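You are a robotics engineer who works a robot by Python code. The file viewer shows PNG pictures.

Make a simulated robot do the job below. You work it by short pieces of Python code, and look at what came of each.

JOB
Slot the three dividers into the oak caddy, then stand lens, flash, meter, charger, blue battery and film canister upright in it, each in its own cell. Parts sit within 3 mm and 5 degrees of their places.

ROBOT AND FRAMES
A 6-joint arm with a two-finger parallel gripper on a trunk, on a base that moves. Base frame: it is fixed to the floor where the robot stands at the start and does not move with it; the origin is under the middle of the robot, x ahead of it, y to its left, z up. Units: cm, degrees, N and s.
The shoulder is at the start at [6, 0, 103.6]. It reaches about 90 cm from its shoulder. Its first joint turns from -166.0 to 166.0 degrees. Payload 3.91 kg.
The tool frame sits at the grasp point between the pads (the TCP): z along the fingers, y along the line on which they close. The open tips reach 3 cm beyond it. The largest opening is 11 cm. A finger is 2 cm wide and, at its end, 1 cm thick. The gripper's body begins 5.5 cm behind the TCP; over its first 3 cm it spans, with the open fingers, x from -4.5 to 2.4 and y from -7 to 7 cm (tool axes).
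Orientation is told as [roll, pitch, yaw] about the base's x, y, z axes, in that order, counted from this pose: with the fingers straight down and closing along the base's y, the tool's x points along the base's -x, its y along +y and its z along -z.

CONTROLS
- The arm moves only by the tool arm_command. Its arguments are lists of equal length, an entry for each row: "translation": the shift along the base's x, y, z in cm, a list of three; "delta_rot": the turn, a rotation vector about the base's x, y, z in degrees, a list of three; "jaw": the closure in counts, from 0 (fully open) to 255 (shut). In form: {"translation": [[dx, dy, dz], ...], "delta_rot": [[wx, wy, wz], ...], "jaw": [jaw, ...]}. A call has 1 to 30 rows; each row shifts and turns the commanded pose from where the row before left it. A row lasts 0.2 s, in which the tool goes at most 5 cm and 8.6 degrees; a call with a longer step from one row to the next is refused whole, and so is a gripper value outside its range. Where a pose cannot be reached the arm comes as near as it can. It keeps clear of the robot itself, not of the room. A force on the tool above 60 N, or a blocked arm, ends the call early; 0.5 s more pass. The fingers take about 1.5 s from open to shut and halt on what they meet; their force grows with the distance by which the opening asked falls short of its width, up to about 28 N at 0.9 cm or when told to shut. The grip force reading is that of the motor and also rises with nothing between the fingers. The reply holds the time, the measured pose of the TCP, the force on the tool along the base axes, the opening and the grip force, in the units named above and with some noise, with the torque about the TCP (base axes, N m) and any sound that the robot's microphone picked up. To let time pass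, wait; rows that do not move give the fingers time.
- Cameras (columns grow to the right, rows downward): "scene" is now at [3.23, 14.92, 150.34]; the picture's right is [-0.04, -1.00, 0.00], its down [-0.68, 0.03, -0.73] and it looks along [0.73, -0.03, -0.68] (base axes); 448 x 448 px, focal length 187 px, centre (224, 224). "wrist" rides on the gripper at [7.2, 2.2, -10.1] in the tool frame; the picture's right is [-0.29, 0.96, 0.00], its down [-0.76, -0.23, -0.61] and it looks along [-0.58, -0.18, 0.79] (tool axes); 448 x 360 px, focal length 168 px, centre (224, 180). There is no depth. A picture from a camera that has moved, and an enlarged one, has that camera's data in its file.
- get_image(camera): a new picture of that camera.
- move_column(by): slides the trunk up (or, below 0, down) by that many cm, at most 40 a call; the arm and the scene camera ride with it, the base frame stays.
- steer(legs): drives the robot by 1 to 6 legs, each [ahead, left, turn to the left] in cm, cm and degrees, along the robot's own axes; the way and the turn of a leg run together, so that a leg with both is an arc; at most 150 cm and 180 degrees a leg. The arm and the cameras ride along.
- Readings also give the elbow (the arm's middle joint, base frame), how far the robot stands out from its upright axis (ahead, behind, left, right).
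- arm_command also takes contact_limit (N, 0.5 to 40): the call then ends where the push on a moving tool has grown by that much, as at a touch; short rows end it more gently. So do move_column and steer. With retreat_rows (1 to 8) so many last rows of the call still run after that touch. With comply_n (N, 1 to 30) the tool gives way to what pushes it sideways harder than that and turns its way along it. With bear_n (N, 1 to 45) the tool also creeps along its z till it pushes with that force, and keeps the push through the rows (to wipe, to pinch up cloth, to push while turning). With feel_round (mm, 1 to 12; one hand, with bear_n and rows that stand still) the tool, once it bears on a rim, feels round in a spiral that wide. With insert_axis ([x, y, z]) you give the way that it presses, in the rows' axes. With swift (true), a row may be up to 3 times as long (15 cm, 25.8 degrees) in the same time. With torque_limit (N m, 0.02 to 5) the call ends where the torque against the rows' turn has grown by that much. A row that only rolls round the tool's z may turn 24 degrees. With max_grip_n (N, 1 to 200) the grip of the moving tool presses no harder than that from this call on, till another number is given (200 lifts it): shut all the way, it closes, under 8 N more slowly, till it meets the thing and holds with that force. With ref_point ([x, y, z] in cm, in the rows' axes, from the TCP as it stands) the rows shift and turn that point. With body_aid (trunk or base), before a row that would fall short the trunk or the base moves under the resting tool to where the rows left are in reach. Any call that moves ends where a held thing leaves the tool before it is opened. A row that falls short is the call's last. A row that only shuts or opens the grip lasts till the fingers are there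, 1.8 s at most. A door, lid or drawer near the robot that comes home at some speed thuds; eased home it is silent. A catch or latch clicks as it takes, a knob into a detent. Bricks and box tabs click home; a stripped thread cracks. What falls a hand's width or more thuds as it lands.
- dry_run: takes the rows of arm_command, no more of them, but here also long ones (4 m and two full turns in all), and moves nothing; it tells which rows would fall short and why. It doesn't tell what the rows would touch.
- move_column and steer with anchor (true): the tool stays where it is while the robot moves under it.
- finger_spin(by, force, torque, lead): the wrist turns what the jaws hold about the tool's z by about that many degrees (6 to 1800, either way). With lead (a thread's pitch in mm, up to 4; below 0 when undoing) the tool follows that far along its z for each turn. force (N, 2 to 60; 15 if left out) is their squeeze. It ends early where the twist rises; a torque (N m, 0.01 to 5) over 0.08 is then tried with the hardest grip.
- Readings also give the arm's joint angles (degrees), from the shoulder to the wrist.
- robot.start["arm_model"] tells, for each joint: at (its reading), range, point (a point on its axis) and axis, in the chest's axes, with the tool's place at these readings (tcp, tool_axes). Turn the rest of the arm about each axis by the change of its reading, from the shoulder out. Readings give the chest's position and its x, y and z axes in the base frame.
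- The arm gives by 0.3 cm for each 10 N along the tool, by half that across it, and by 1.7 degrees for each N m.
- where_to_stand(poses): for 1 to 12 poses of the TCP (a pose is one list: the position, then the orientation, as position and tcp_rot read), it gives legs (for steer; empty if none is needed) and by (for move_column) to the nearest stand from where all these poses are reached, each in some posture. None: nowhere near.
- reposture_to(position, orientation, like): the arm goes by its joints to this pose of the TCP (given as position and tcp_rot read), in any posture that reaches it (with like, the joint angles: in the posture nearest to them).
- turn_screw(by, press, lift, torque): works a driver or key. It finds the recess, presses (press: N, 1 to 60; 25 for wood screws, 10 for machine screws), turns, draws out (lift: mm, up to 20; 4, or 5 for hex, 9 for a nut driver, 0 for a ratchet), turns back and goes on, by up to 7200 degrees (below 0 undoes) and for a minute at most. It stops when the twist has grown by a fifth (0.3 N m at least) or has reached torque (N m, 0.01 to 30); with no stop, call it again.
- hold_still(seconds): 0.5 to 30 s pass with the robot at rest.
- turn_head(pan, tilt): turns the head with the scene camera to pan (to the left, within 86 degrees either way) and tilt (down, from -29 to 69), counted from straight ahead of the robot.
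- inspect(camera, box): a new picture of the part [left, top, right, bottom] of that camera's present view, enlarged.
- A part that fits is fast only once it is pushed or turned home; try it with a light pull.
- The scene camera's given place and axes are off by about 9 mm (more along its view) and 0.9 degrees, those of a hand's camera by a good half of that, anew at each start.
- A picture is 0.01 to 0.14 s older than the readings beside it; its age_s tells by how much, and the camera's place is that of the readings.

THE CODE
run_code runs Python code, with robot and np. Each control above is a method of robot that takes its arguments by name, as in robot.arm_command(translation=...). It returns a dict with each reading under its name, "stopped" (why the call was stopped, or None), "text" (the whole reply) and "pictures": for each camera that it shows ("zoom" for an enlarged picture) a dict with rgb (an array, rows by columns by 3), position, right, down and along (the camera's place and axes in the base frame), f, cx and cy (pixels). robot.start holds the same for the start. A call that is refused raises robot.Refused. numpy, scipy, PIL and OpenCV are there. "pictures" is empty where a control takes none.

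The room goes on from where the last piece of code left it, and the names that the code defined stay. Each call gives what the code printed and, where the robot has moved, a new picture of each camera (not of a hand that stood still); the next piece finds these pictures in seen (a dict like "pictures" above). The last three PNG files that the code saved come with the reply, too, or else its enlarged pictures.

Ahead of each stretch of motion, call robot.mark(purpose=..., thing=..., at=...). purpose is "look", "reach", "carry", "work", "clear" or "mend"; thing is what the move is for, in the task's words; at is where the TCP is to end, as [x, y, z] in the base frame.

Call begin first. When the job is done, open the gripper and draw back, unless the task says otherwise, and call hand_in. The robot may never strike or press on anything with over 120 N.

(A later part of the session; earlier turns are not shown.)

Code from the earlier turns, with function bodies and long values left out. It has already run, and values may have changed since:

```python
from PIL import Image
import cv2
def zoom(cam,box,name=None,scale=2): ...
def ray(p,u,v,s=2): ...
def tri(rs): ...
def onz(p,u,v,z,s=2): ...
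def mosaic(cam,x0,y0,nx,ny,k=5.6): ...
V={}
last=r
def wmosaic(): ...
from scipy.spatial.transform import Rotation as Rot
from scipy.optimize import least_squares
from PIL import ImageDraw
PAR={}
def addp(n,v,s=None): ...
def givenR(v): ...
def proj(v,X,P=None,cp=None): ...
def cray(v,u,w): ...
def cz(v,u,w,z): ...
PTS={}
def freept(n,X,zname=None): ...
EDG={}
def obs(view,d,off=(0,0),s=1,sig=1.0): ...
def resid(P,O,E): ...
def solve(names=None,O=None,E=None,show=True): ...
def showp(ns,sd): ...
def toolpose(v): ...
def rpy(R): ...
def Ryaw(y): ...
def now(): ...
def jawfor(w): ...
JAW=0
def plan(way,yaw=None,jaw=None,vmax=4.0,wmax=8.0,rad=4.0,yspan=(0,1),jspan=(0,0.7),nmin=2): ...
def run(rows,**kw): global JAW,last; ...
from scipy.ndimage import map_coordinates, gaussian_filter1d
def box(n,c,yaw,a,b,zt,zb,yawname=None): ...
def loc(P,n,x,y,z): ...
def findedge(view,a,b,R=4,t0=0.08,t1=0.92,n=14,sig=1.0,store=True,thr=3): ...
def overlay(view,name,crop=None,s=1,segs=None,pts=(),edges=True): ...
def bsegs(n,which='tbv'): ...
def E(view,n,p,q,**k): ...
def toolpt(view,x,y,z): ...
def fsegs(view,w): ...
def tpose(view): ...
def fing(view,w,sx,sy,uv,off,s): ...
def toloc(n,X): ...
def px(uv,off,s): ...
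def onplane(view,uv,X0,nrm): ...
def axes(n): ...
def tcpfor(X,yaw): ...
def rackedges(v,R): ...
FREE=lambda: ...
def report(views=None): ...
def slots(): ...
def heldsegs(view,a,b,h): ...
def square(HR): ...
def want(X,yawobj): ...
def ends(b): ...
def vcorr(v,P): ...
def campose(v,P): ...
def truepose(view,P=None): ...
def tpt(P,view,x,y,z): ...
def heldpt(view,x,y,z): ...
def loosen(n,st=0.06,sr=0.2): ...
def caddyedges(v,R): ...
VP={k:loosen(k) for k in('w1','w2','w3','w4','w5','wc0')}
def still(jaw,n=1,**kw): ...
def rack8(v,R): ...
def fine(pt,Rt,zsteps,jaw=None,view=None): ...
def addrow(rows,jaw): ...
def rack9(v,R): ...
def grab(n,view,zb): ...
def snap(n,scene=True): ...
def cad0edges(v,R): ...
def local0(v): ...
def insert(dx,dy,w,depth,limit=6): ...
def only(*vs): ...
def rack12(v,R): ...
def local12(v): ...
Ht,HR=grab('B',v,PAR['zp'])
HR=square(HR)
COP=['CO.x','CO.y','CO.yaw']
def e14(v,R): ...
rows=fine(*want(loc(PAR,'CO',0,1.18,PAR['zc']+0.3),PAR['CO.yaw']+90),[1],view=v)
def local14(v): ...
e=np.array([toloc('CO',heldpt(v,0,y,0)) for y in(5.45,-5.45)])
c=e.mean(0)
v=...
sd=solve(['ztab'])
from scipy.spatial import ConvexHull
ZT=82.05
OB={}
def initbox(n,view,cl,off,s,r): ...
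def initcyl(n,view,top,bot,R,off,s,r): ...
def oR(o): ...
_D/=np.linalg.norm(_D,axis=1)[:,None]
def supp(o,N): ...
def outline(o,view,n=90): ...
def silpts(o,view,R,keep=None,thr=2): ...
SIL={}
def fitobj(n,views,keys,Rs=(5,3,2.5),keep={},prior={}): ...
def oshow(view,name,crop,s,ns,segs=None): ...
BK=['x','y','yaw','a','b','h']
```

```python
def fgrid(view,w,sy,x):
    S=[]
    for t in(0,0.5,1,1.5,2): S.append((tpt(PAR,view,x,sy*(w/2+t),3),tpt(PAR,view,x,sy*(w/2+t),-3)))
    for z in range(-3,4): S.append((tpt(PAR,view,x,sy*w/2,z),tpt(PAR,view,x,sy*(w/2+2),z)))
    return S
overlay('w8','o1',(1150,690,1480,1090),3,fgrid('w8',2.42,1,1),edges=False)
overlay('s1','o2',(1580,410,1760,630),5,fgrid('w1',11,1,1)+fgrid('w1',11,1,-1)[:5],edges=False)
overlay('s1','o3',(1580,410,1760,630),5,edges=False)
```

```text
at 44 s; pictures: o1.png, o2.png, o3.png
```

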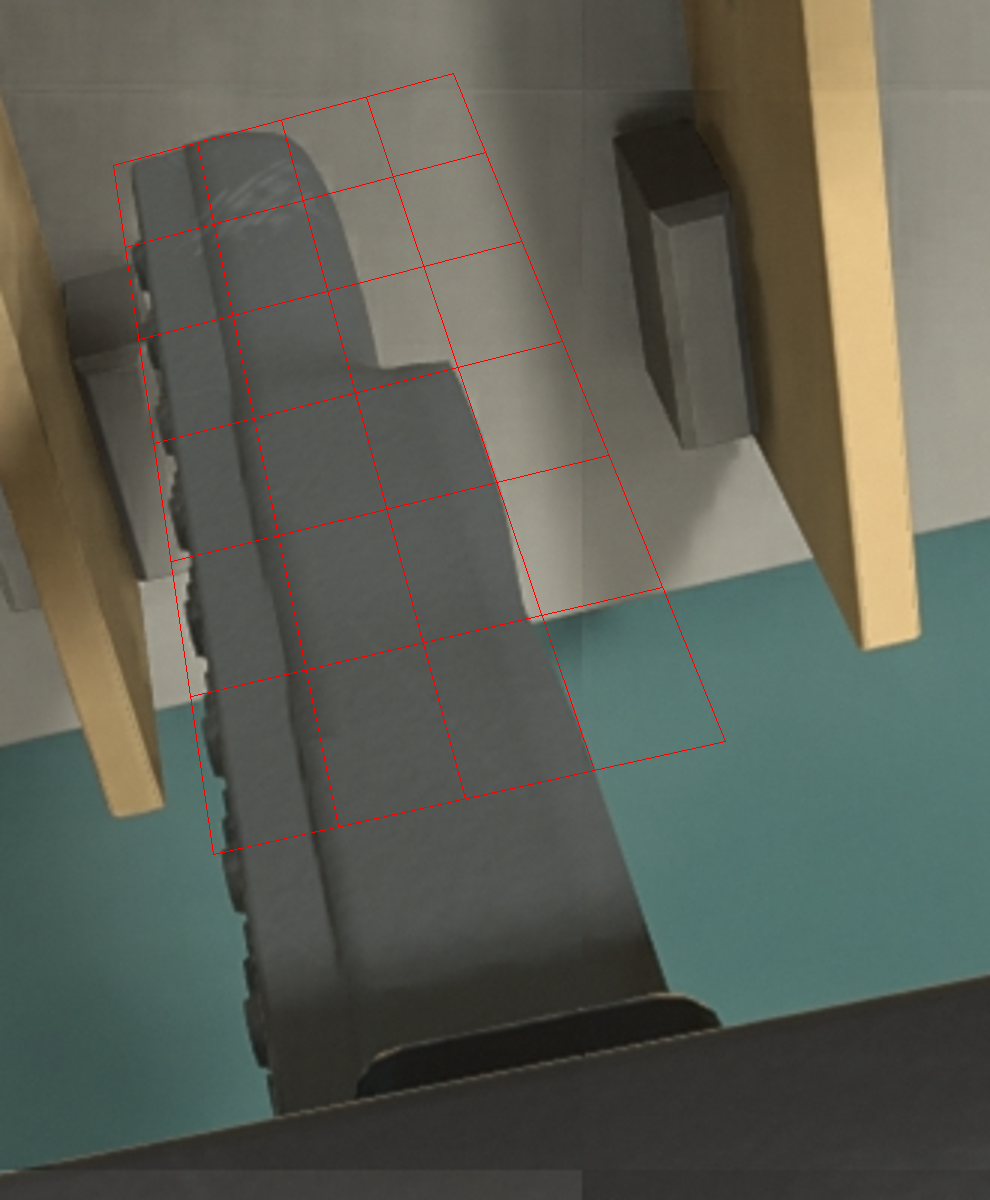

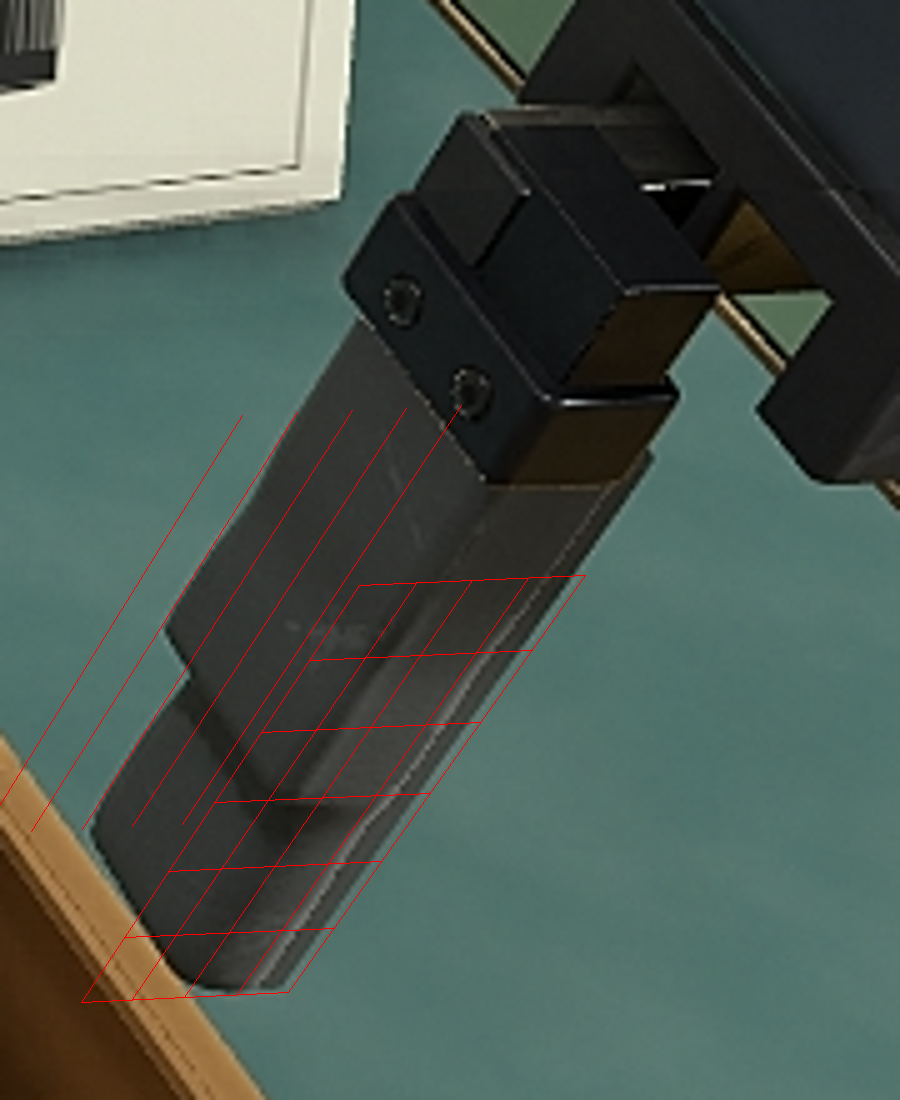

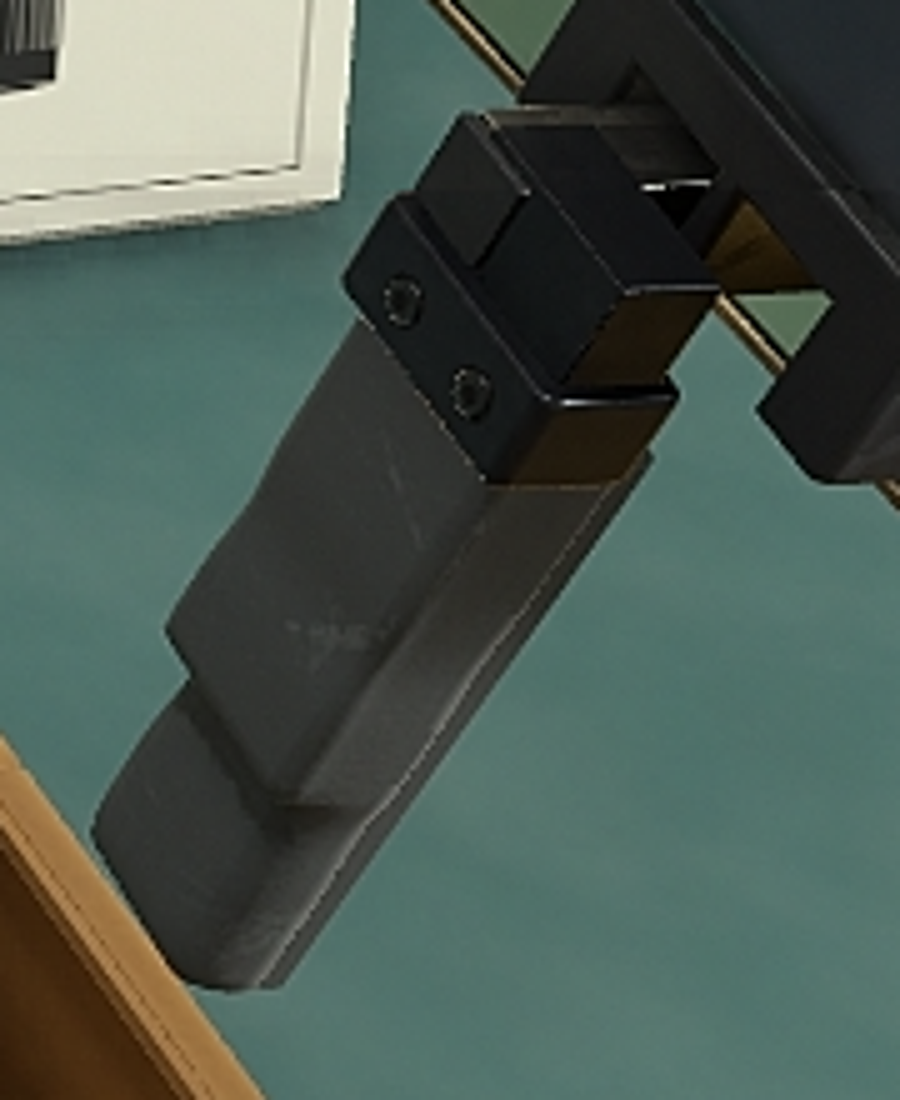

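```python
OB['lens'].update(h=8.95,x=75.87)
p,_=now()
robot.mark(purpose='clear',thing='second short divider',at=p.tolist())
still(jawfor(2.0))
o=OB['lens']; g=np.array([o['x'],o['y'],ZT+o['h']-0.5])
robot.mark(purpose='reach',thing='lens',at=g.tolist())
p,_=now()
rows=plan([[p[0],p[1],96],[g[0],g[1],98.5],g],yaw=5.1,jaw=jawfor(8.4),jspan=(0.12,0.6),rad=3.5,vmax=4.2)
print(robot.dry_run(**rows)['text'])
run(rows)
snap('17',False); V['s17']=mosaic('scene',130,170,2,2)
oshow('w17','o1',(500,200,1800,1200),1,['lens','charger','can','flash'])
oshow('s17','o2',(0,0,896,896),1,['lens','charger','can','flash'])
```

```text
1 rows; t 44.2 stopped None | pos [ 60.34 -20.4   88.33] [-0.02  0.09  5.13] | read [60.3, -20.16, 88.21] [-0.1, 0.1, 5.1] F [-0.9, 0.6, -0.3] T [0.02, -0.01, 0.02] open 2.04 grip 0.1
    mean force: [-1.16, -0.04, 0.48]
    joints allow a turn about the tool's z of: [210.0, -130.0]
every row is in reach
18 rows; t 48.8 stopped None | pos [75.95 31.66 90.38] [-0.2  -0.09  5.08] | read [75.86, 31.94, 90.29] [-0.1, -0.1, 5.1] F [-0.5, -0.3, 0.0] T [0.01, -0.01, 0.01] open 8.44 grip 0.1
    joints allow a turn about the tool's z of: [150.0, -190.0]
at 49 s; pictures: scene, wrist, o1.png, o2.png
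```

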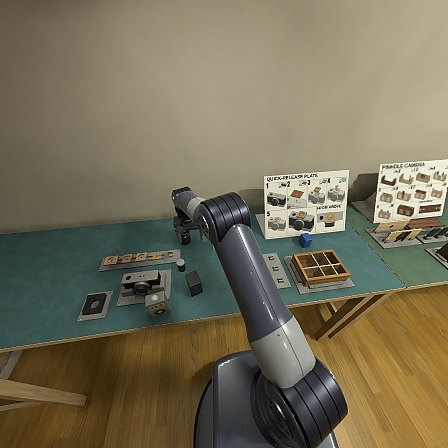

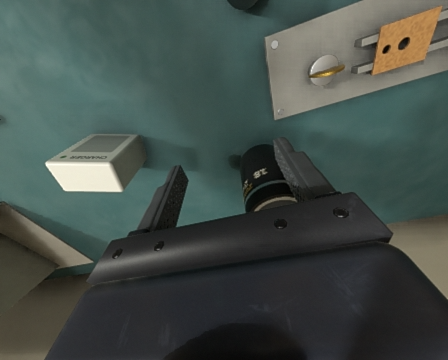

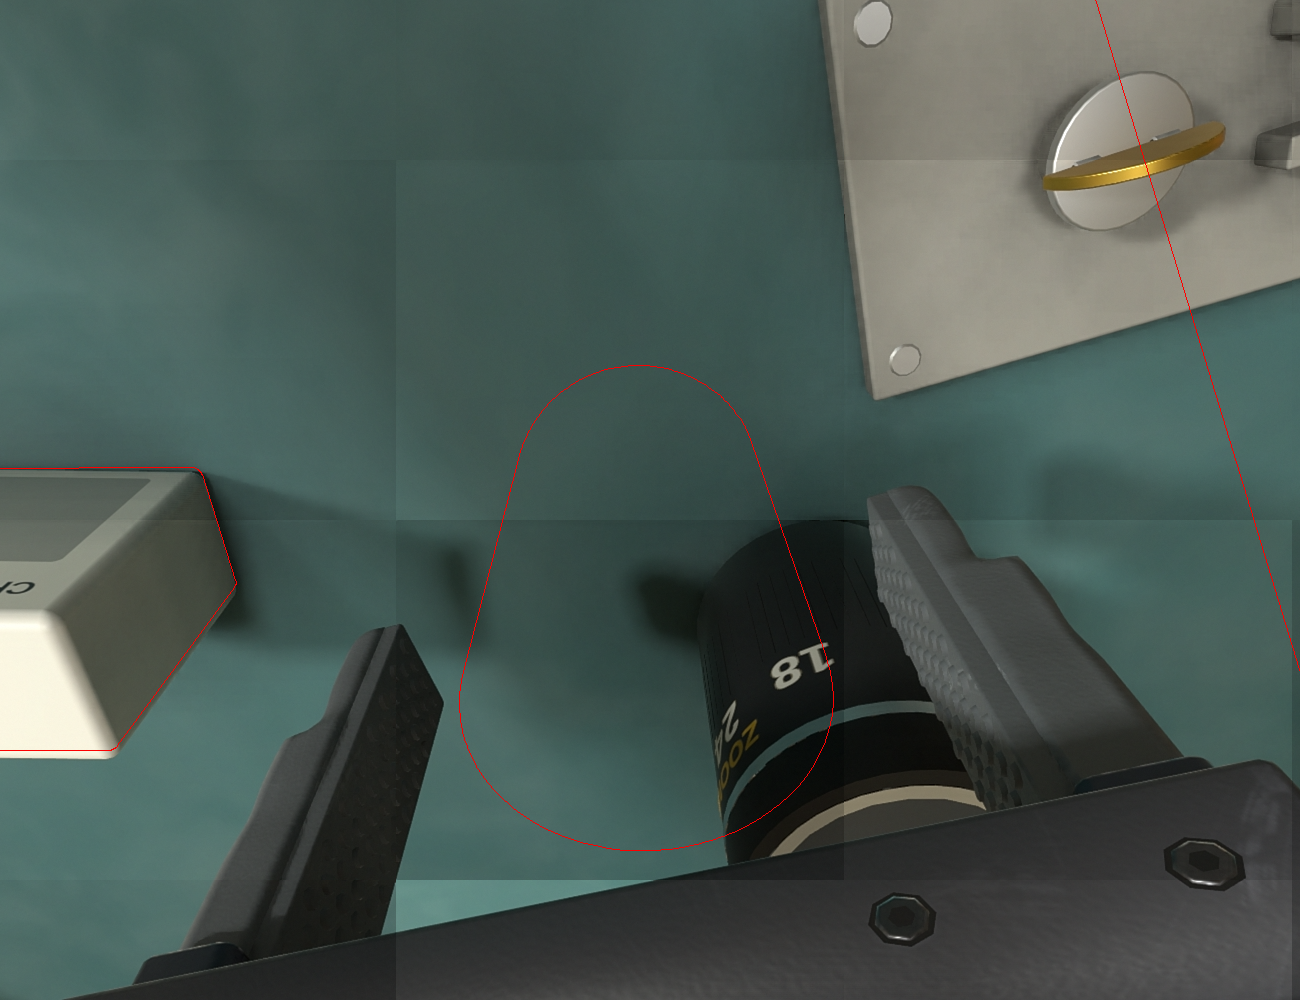

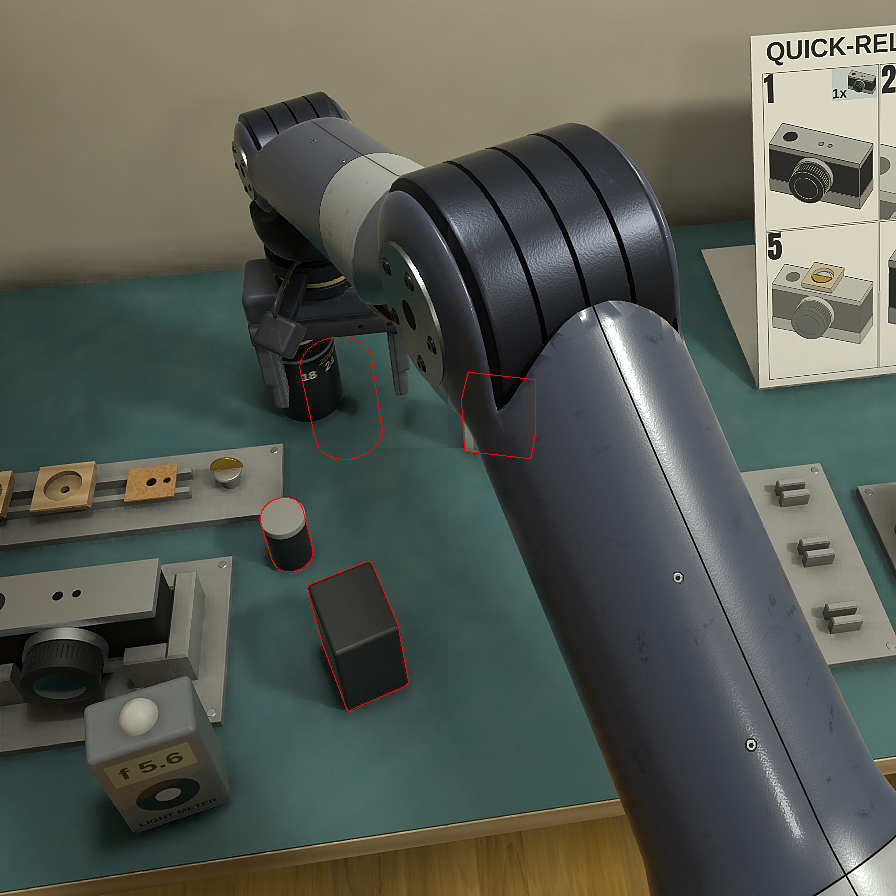

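```python
print(last['text'])
b=cz('w17',820+500,520+200,ZT); b2=cz('s17',312,420,ZT); print(b,b2)
OB['lens'].update(x=b2[0]+2.8,y=b[1]+0.3)
o=OB['lens']
def dist_outline(view,uv):
    H=outline(o,view,400)[0]; return np.linalg.norm(H-uv,axis=1).min()
def f(x):
    o.update(x=x[0],y=x[1]); return [dist_outline('w17',np.array(uv)+(500,200)) for uv in((820,520),(745,545),(698,625),(712,750),(727,850))]
s=least_squares(f,[o['x'],o['y']],diff_step=1e-3); f(s.x); print(s.x,s.fun)
fitobj('lens',['w17','s17'],['x','y'],Rs=(6,4,3),keep={'w17':lambda c:c[0]<1360 and c[1]<1055,'s17':lambda c:c[1]>350 and c[0]>295})
oshow('w17','o1',(1100,600,1700,1150),2,['lens'])
oshow('s17','o2',(200,280,440,500),4,['lens'])
print('thumb screw top',tri([cray('w17',1150+500,168+200),cray('s17',226,458)]))
```

```text
time: 48.8
position: [75.86, 31.94, 90.29]
tcp_rot: [-0.1, -0.1, 5.1]
force: [-0.5, -0.3, 0.0]
ft_torque: [0.01, -0.01, 0.01]
opening: 8.44
grip_force: 0.1
joint angles: [-26.2, 60.3, 0.0, 48.0, -0.1, 71.7, 21.1]
elbow: [47.99, 18.1, 124.17]
joints allow a turn about the tool's z of: [150.0, -190.0]
trunk travel left (down, up): [-47.6, 11.4]
robot x, y, heading: [14.99, 4.77, -0.2]
stands out: [66.1, 29.6, 32.9, 29.6]
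chest position: [14.96, 5.06, 103.61]
chest axes: [[1.0, -0.0027, -0.0011], [0.0027, 1.0, -0.0011], [0.0011, 0.0011, 1.0]]
head pan, tilt: [-2.3, 43.1]
[77.55 35.92 82.05] [77.68 35.12 82.05]
[80.24 35.37] [0.54 1.29 1.41 1.83 1.39]
lens {'x': 80.24, 'y': 35.38, 'z': 82.05, 'yaw': 0.0, 'a': 5.62, 'b': 5.4, 'h': 8.95, 'r': 0.2, 'rx': 0.0, 'ry': 0.0} n 59 med 0.77
thumb screw top (array([70.87, 40.61, 85.81]), [0.05, 0.05])
at 49 s; pictures: o1.png, o2.png
```

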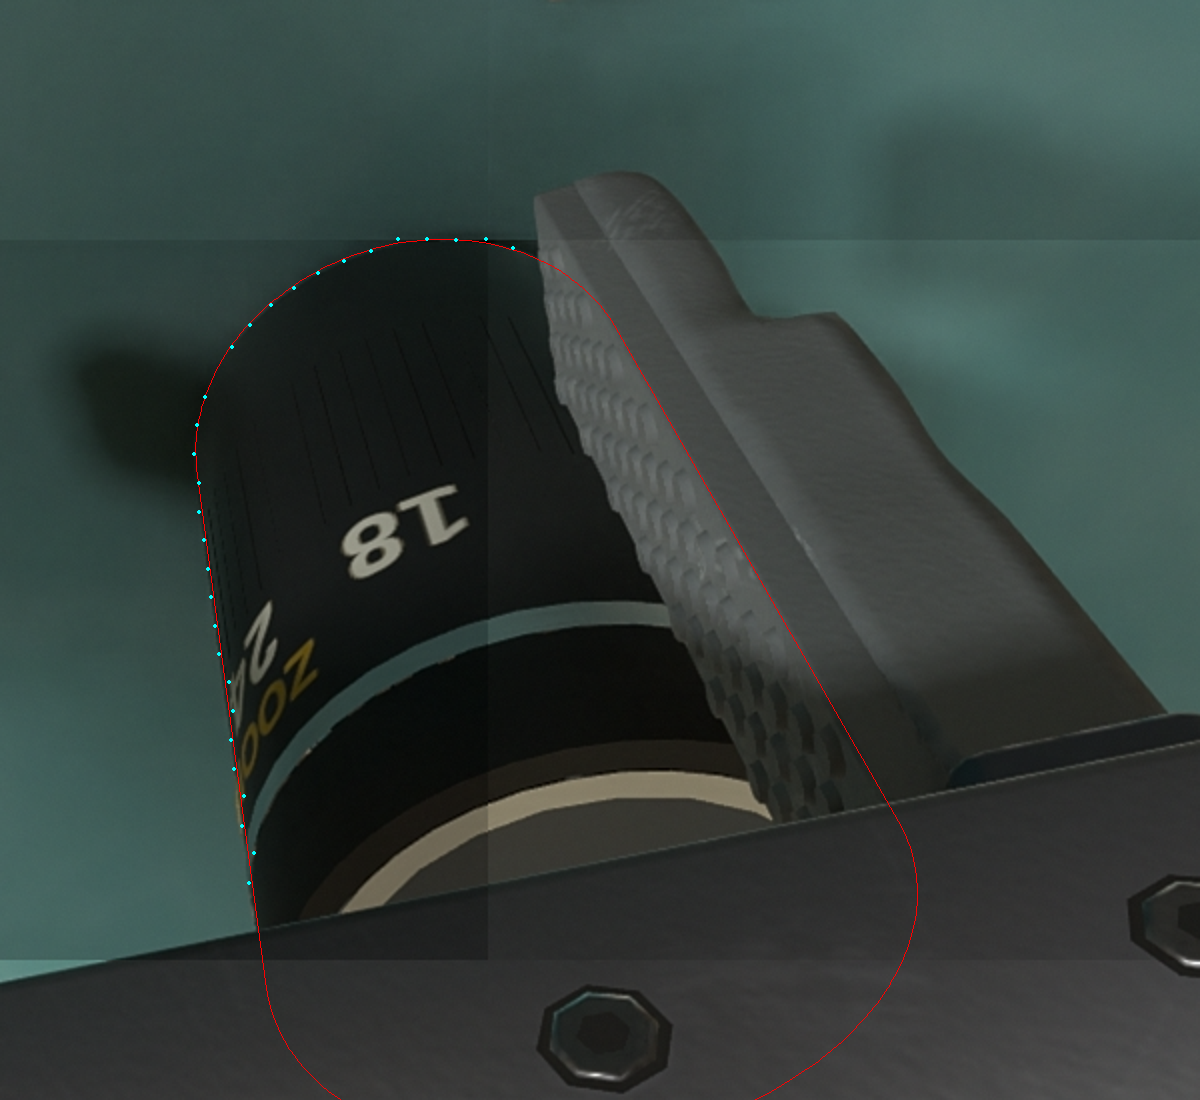

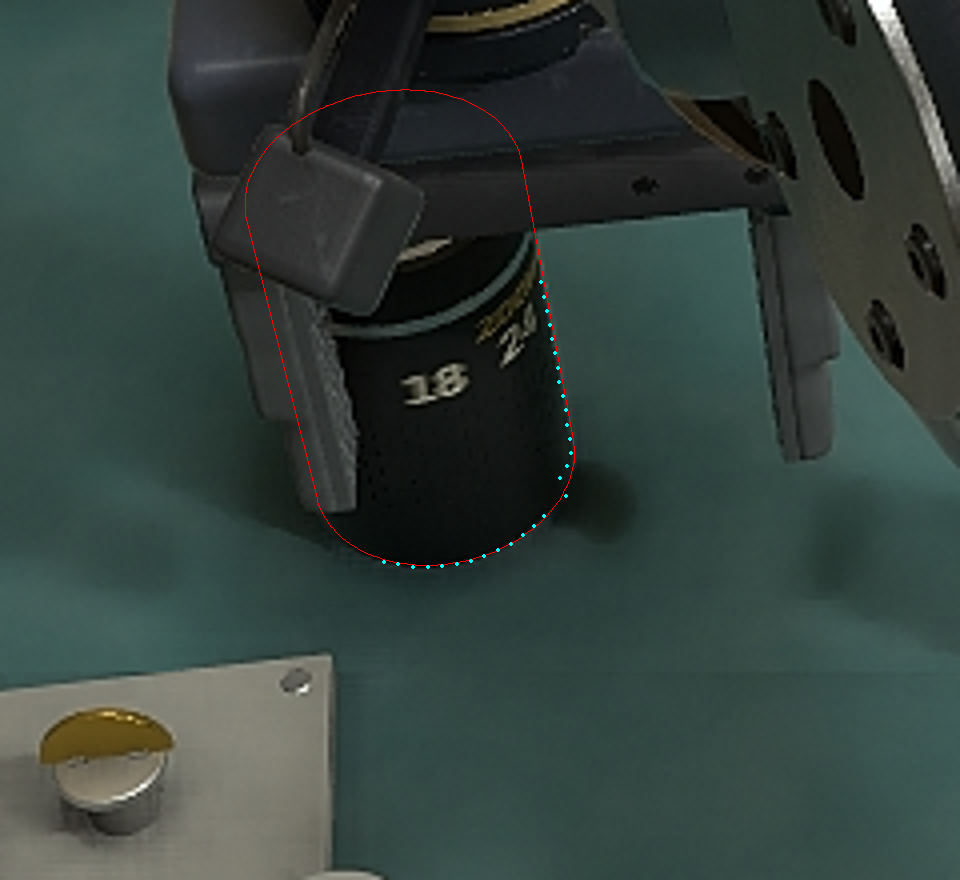

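```python
g=np.array([o['x'],o['y'],90.45])
rows=plan([[75.75,34.95,90.45],g],yaw=5.1,rad=2.0,vmax=2.2)
chk=dict(translation=rows['translation']+[[-1,-0.5,8.5]],delta_rot=rows['delta_rot']+[[0,0,0]],jaw=rows['jaw']+[JAW])
t=robot.dry_run(**chk)['text']; print(t)
if 'every row is in reach' in t:
    robot.mark(purpose='mend',thing='lens',at=g.tolist())
    run(rows)
    snap('18',False); V['s18']=mosaic('scene',130,170,2,2)
    oshow('w18','o1',(500,300,1800,1200),1,['lens','charger'])
    oshow('s18','o2',(180,240,440,500),3,['lens'])
```

```text
every row is in reach
5 rows; t 50.3 stopped None | pos [79.98 35.38 90.36] [0.24 0.06 5.06] | read [79.87, 35.59, 90.39] [0.2, 0.1, 5.1] F [0.0, 0.1, -0.1] T [0.0, 0.02, 0.01] open 8.44 grip 0.1
    joints allow a turn about the tool's z of: [150.0, -190.0]
at 50 s; pictures: scene, wrist, o1.png, o2.png
```

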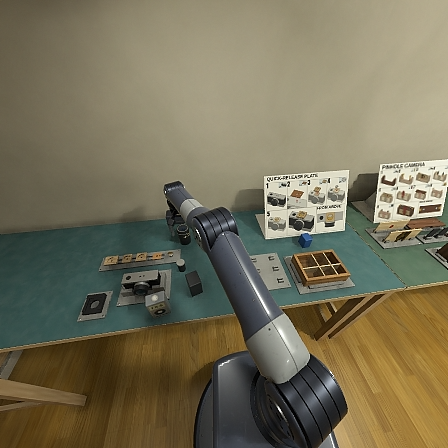

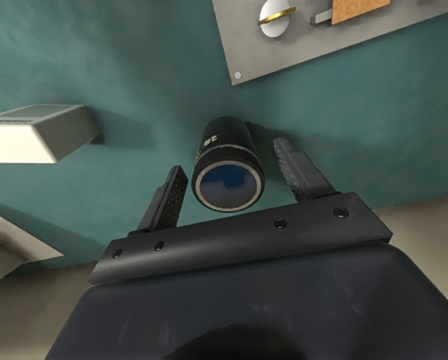

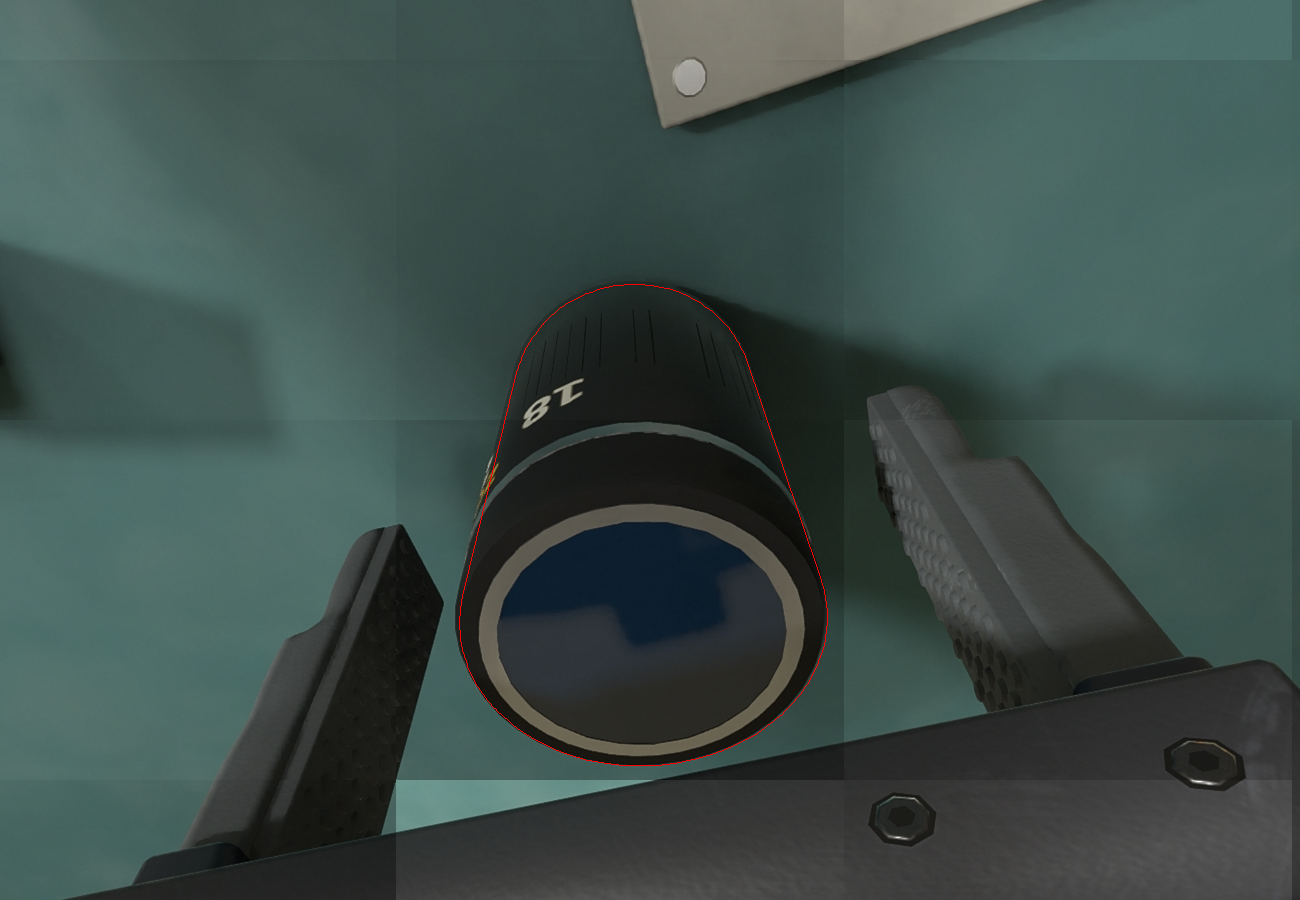

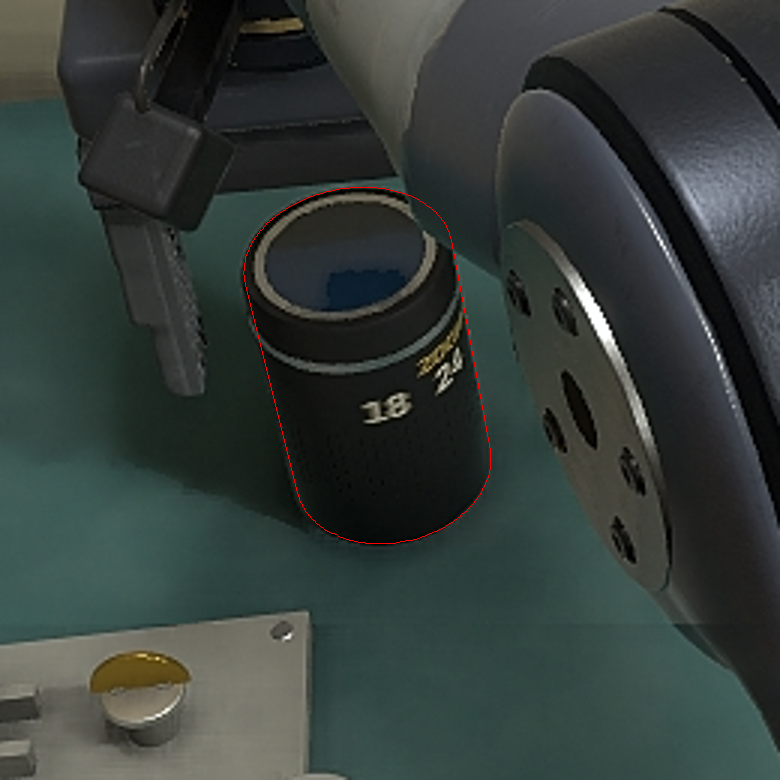

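```python
fitobj('lens',['w18'],['x','y','h'],Rs=(5,3,3),prior={'h':0.05})
p,R=truepose('w18'); d=np.array([o['x']-p[0],o['y']-p[1],0])
robot.mark(purpose='reach',thing='lens',at=(p+d).tolist())
r=run(dict(translation=[d.tolist(),[0,0,0]],delta_rot=[[0,0,0]]*2,jaw=[jawfor(7.2),255]),max_grip_n=20)
snap('19',False)
def graso(n,view):
    o=OB[n]; p,R=truepose(view); return R.T@(np.array([o['x'],o['y'],o['z']])-p),R.T@oR(o)
def seto(n,view):
    p,R=truepose(view); X=p+R@Ht; Ro=R@HR; e=Rot.from_matrix(Ro).as_euler('zxy',degrees=True)
    OB[n].update(x=X[0],y=X[1],z=X[2],yaw=e[0],rx=e[1],ry=e[2])
fitobj('lens',['w19'],['x','y'],Rs=(8,3,3),keep={'w19':lambda c:c[1]<700 or c[1]>1020})
Ht,HR=graso('lens','w19'); print(Ht)
CELL=dict(lens=(2.2,4.6),flash=(2.2,-1.43),meter=(-3.2,4.6),charger=(2.2,-6.02),battery=(-3.2,-1.43),can=(-3.2,-6.02))
if 5.1<r['opening']<5.9:
    tgt,Rt=want(loc(PAR,'CO',*CELL['lens'],PAR['zc']+1.0),0); print(tgt,rpy(Rt))
    p,_=now()
    rows=plan([[p[0]-1,p[1]-0.5,100],[tgt[0],tgt[1],100],tgt],yaw=5.1,rad=3,vmax=4)
    print(robot.dry_run(**rows)['text'])
    robot.mark(purpose='carry',thing='lens',at=(tgt-[0,0,4.85]).tolist())
    run(rows)
    snap('20'); seto('lens','w20')
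    oshow('w20','o1',(300,100,1900,1200),0.9,['lens'],sum([bsegs(n,'t') for n in ('CO','CP','RP')],[]))
    oshow('s20','o2',(200,240,500,560),3,['lens'],bsegs('CO','t'))
```

```text
lens {'x': 80.12, 'y': 35.36, 'z': 82.05, 'yaw': 0.0, 'a': 5.62, 'b': 5.4, 'h': 9.02, 'r': 0.2, 'rx': 0.0, 'ry': 0.0} n 89 med 0.66
2 rows; t 51.9 stopped None | pos [80.07 35.43 90.36] [0.01 0.34 5.09] | read [80.1, 35.66, 90.43] [0.0, 0.3, 5.0] F [0.2, -0.1, 1.1] T [0.05, -0.01, 0.03] open 5.61 grip 17.0
    joints allow a turn about the tool's z of: [150.0, -190.0]
lens {'x': 80.01, 'y': 35.47, 'z': 82.05, 'yaw': 0.0, 'a': 5.62, 'b': 5.4, 'h': 9.02, 'r': 0.2, 'rx': 0.0, 'ry': 0.0} n 44 med 0.51
[0.01 0.04 8.31]
[ 61.69 -16.78  96.66] [0.01 0.34 5.09]
every row is in reach
19 rows; t 56.7 stopped None | pos [ 61.62 -16.65  96.87] [ 0.4  -0.01  5.  ] | read [61.51, -16.59, 96.72] [0.4, 0.0, 5.0] F [-0.6, -0.5, -3.8] T [0.01, 0.02, 0.0] open 5.61 grip 16.4
    joints allow a turn about the tool's z of: [200.0, -140.0]
at 57 s; pictures: scene, wrist, o1.png, o2.png
```

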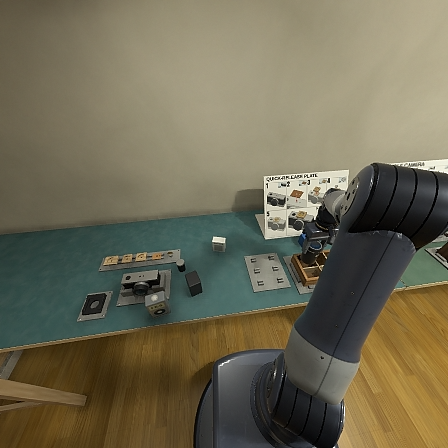

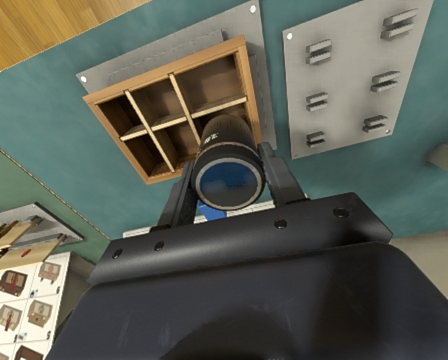

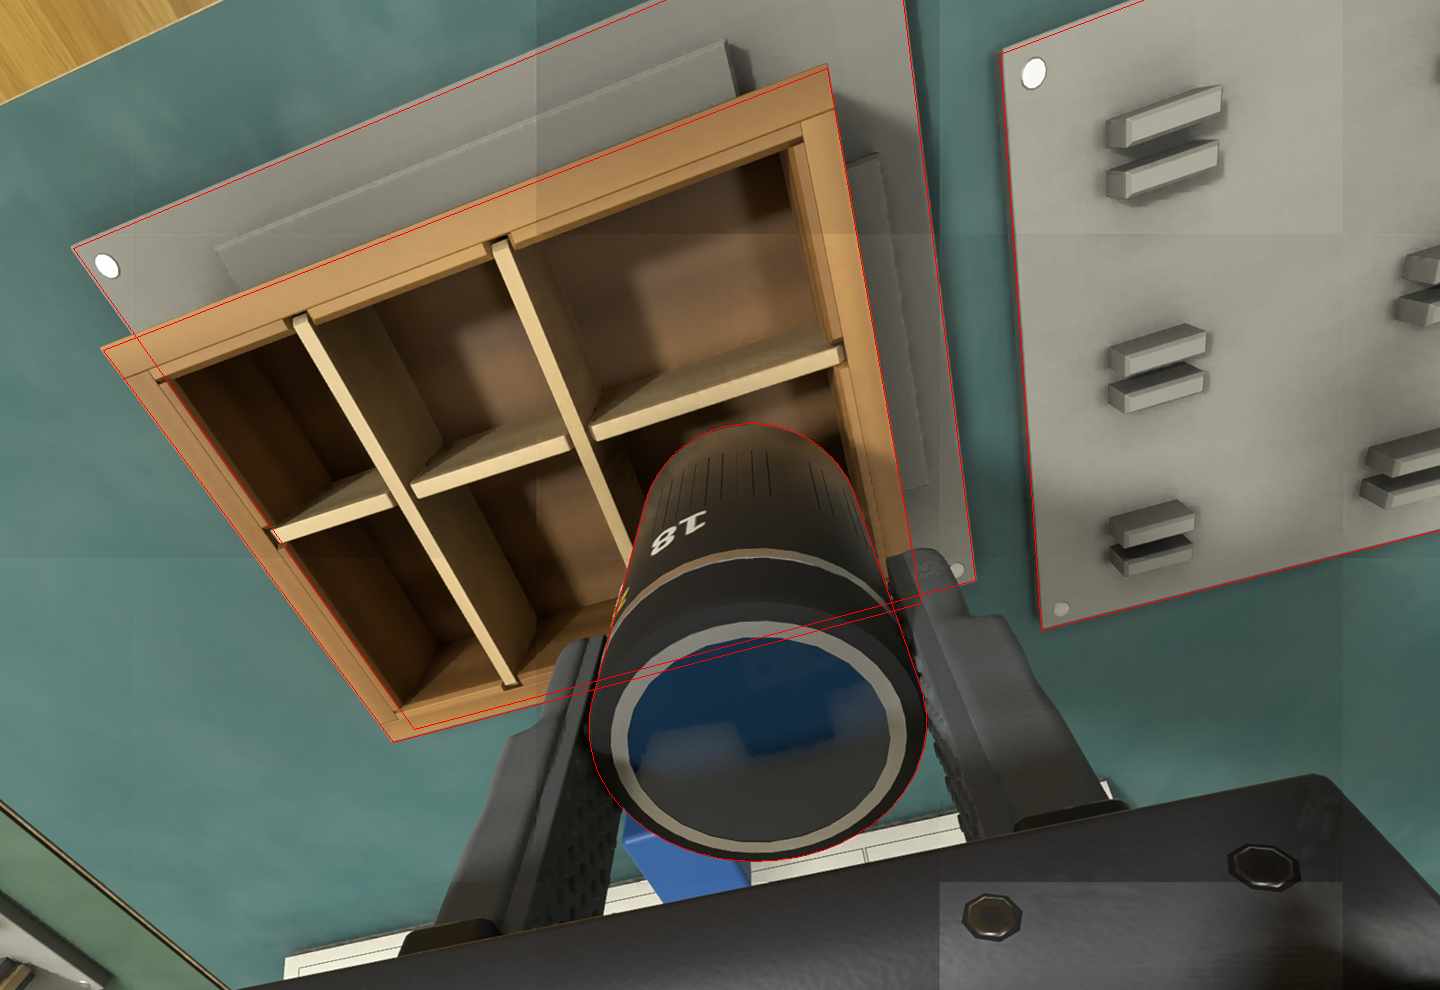

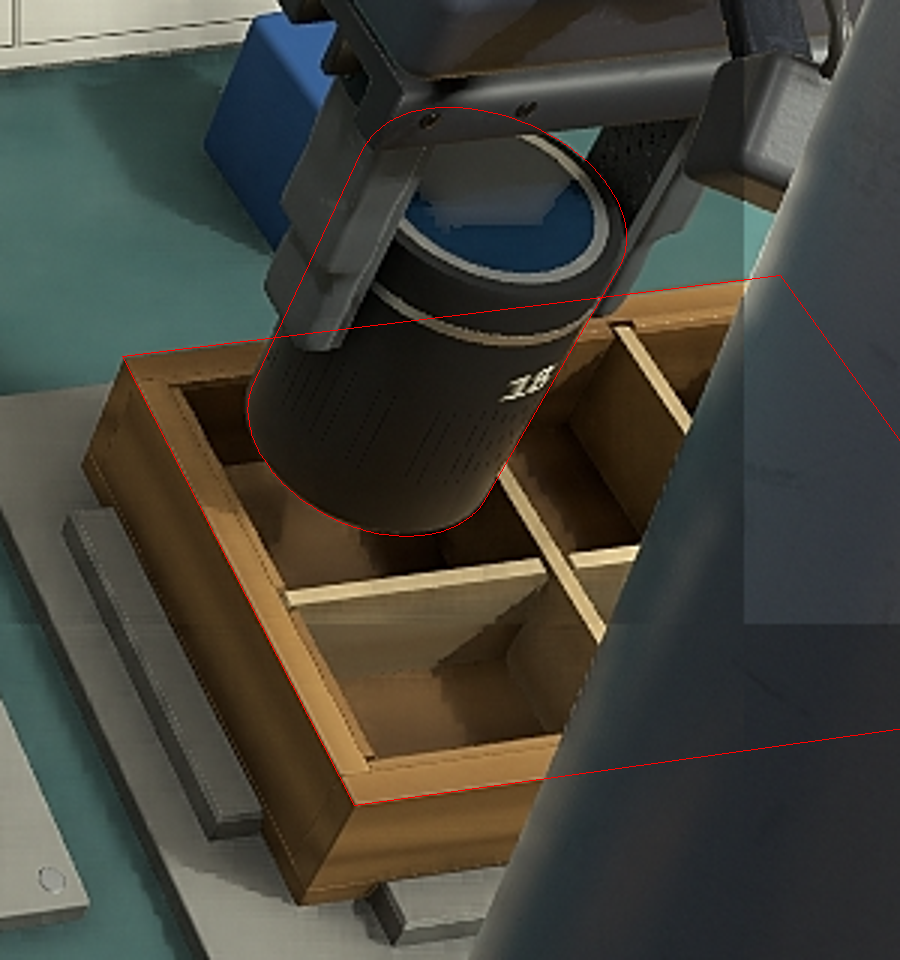

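```python
def fingerhull(view,w):
    H=[]
    for sy in(-1,1):
        q=proj(view,np.array([tpt(PAR,view,x,sy*(w/2+t),z) for x in(-1.2,1.2) for t in(-0.1,1.8) for z in(3.2,-6)])); H.append(q[ConvexHull(q).vertices].astype(np.float32))
    return H
BODY=np.array([[400,1210],[1790,930],[2240,1150],[2240,1440],[400,1440]],np.float32)
def occl(view,objs):
    return fingerhull(view,V[view].get('w',last['opening']))+[BODY]+[outline(OB[n],view)[2].astype(np.float32) for n in objs]
def free(c,H,m=10): return all(cv2.pointPolygonTest(h,(float(c[0]),float(c[1])),True)<-m for h in H)
def localC(v,objs):
    V[v].setdefault('w',last['opening'])
    for R in(9,3):
        H=occl(v,objs); q=proj(v,np.array([PTS[f'CO:{a}{b}{c}'](PAR) for a in'nf' for b in'lr' for c in'tb'])); HC=H+[q[ConvexHull(q).vertices].astype(np.float32)]
        for k in [k for k in EDG if k[0]==v]: del EDG[k]
        cam=campose(V[v],PAR)
        for b in('CO','CP','RP'):
            for a0,a1 in bsegs(b,'t'):
                if min(((PTS[a](PAR)-cam[0])@cam[1])[2] for a in(a0,a1))<2: continue
                pts=[c for c in findedge(v,a0,a1,R=R,t0=0.03,t1=0.97,n=20,store=False) if free(c,H if b=='CO' else HC)]
                if len(pts)>=2: EDG[(v,a0,a1)]=(np.array(pts),1.5)
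        solve(VP[v]+(COP if R==3 else []),show=False,**only(v))
    report([v]); print(np.array([PAR[n] for n in VP[v]+COP]),sum(len(e[0]) for k,e in EDG.items() if k[0]==v))
localC('w20',['lens']); seto('lens','w20')
def where(n): o=OB[n]; print(n,'in caddy',toloc('CO',[o['x'],o['y'],o['z']]),'cell',CELL[n],'yaw',round(o['yaw']-PAR['CO.yaw'],2),'lean',round(o['rx'],2),round(o['ry'],2))
where('lens')
def cellsegs(z=None):
    S=[]
    for x in(-5.2,5.2): S.append((loc(PAR,'CO',x,-7.8,87.2),loc(PAR,'CO',x,7.8,87.2)))
    for y in(-7.8,7.8): S.append((loc(PAR,'CO',-5.2,y,87.2),loc(PAR,'CO',5.2,y,87.2)))
    for x in(-1.2,-0.8): S.append((loc(PAR,'CO',x,-7.8,87.3),loc(PAR,'CO',x,7.8,87.3)))
    for y in(-4.2,-3.8,1.0,1.4): S.append((loc(PAR,'CO',-5.2,y,87.3),loc(PAR,'CO',5.2,y,87.3)))
    return S
oshow('w20','o1',(390,150,1350,950),1.7,['lens'],cellsegs())
```

```text
w20 rms 0.13 []
[  0.05  -0.01  -0.06   0.04  -0.11  -0.03  59.85 -21.52   5.07] 164
lens in caddy [ 2.28  4.78 88.5 ] cell (2.2, 4.6) yaw -5.2 lean 0.46 -0.43
at 57 s; pictures: o1.png
```

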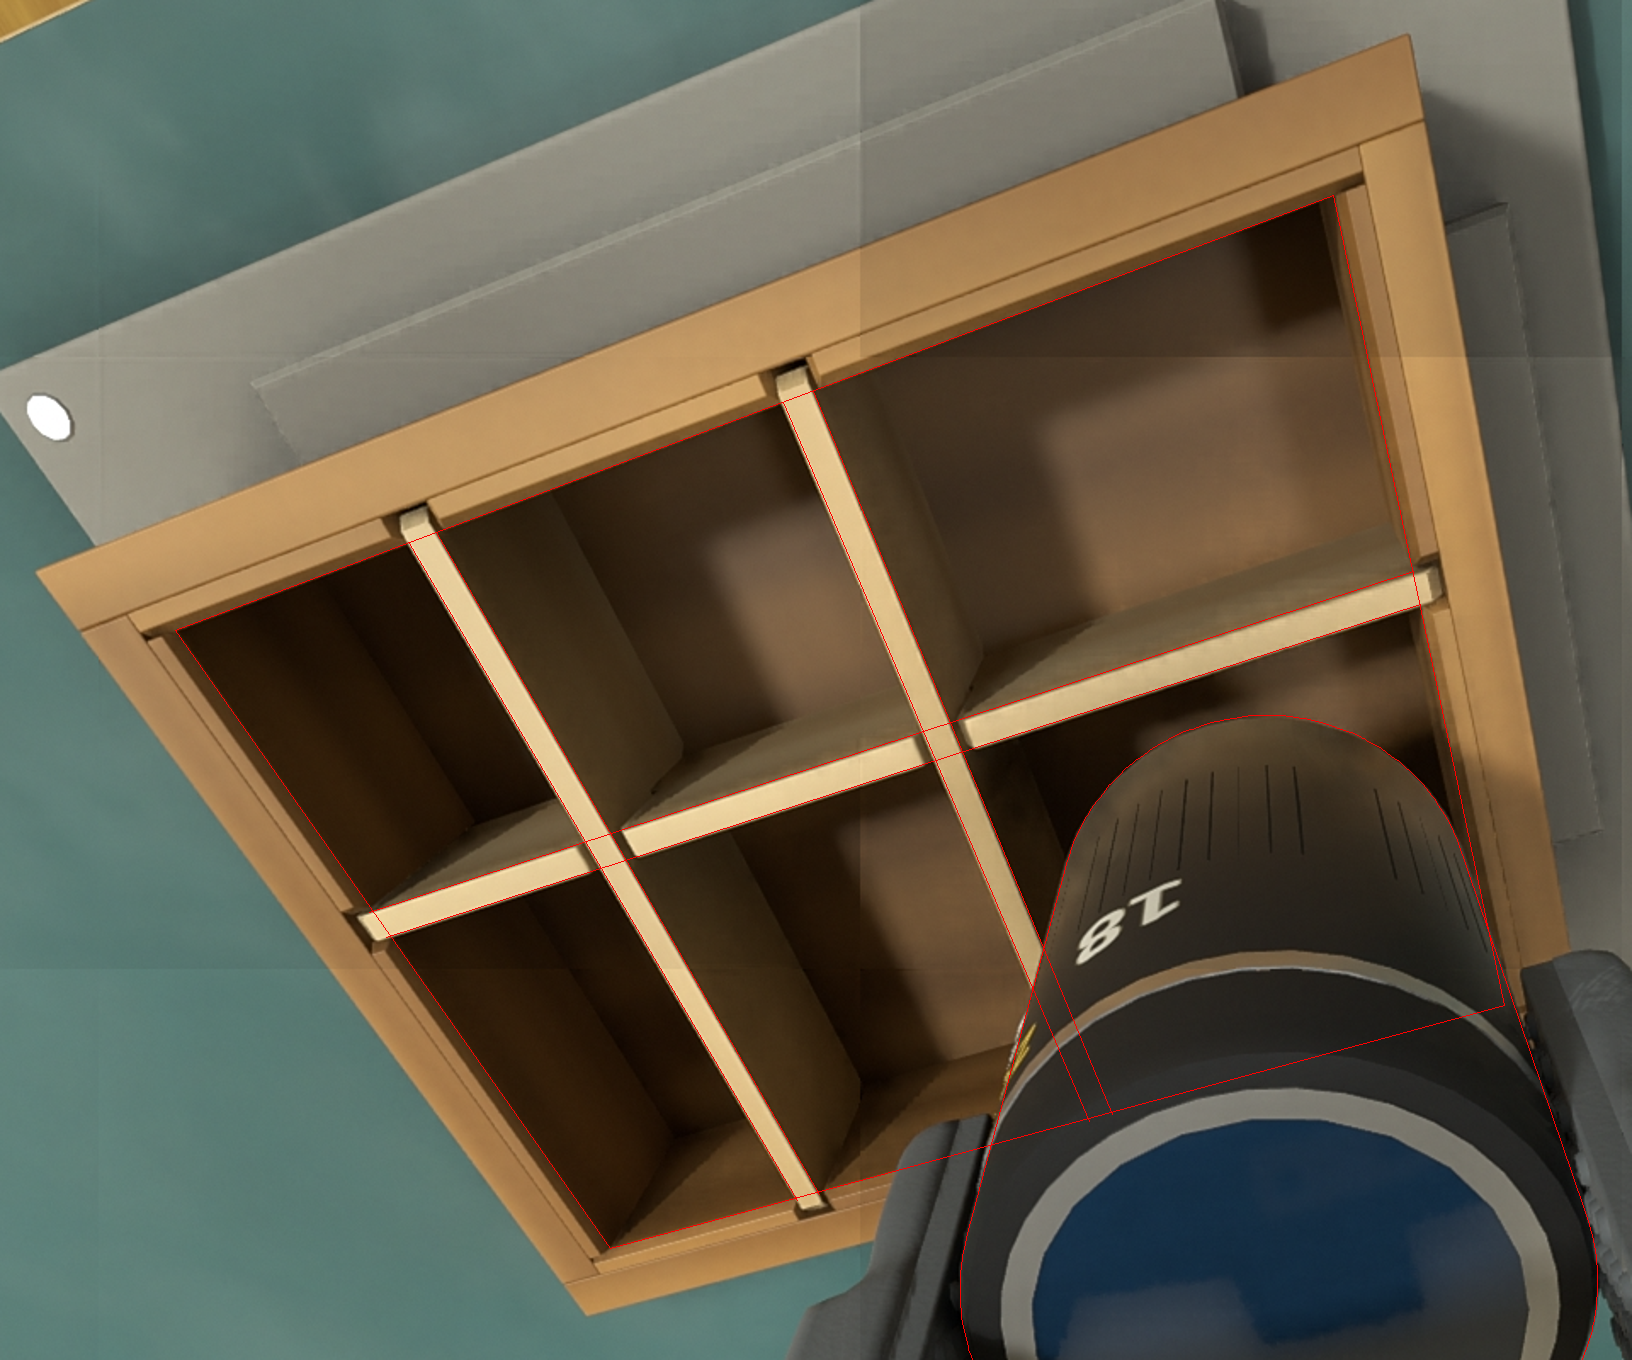

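```python
CELL=dict(lens=(2.2,4.6),flash=(2.2,-1.4),meter=(-3.2,4.6),charger=(2.2,-6.0),battery=(-3.2,-1.4),can=(-3.2,-6.0))
ZF=83.5
def lower(n,view,yawobj,off=(0,0),z=None,limit=5):
    pt,Rt=want(loc(PAR,'CO',CELL[n][0]+off[0],CELL[n][1]+off[1],ZF-0.15 if z is None else z),yawobj)
    D=truepose(view)[0][2]-pt[2]
    tail=[0.3,0.18,0.12] if z is None else [0.3]
    k=int(np.ceil((D-0.25-sum(tail))/0.5)); st=[0.25]+[(D-0.25-sum(tail))/k]*k+tail if k>0 else tail
    return run(fine(pt,Rt,st,view=view),contact_limit=limit)
lower('lens','w20',0)
snap('21'); seto('lens','w21'); localC('w21',['lens']); seto('lens','w21'); where('lens')
oshow('w21','o1',(300,0,1900,1200),0.7,['lens'],cellsegs())
oshow('s21','o2',(200,240,500,560),3,['lens'])
```

```text
corr [ 0.   -0.12 -5.15] [-0.46  0.43  0.13]
13 rows; t 59.7 stopped stopped in row 12: the force on the tool changed by as much as was asked; the commanded pose now lies on the row's line, as far along as the tool got | pos [ 61.86 -16.79  92.  ] [-0.03  0.08  5.11] | read [61.76, -16.7, 92.07] [-0.1, 0.1, 5.0] F [-0.6, -0.6, -3.2] T [0.01, 0.05, -0.01] open 5.61 grip 16.4
    joints allow a turn about the tool's z of: [200.0, -140.0]
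    stopped in row 12: the force on the tool changed by as much as was asked; the commanded pose now lies on the row's line, as far along as the tool got
w21 rms 0.24 []
[ -0.04  -0.04  -0.01  -0.01   0.01  -0.14  59.89 -21.51   4.97] 138
lens in caddy [ 2.31  4.53 83.68] cell (2.2, 4.6) yaw -5.08 lean -0.03 -0.26
at 60 s; pictures: scene, wrist, o1.png, o2.png
```

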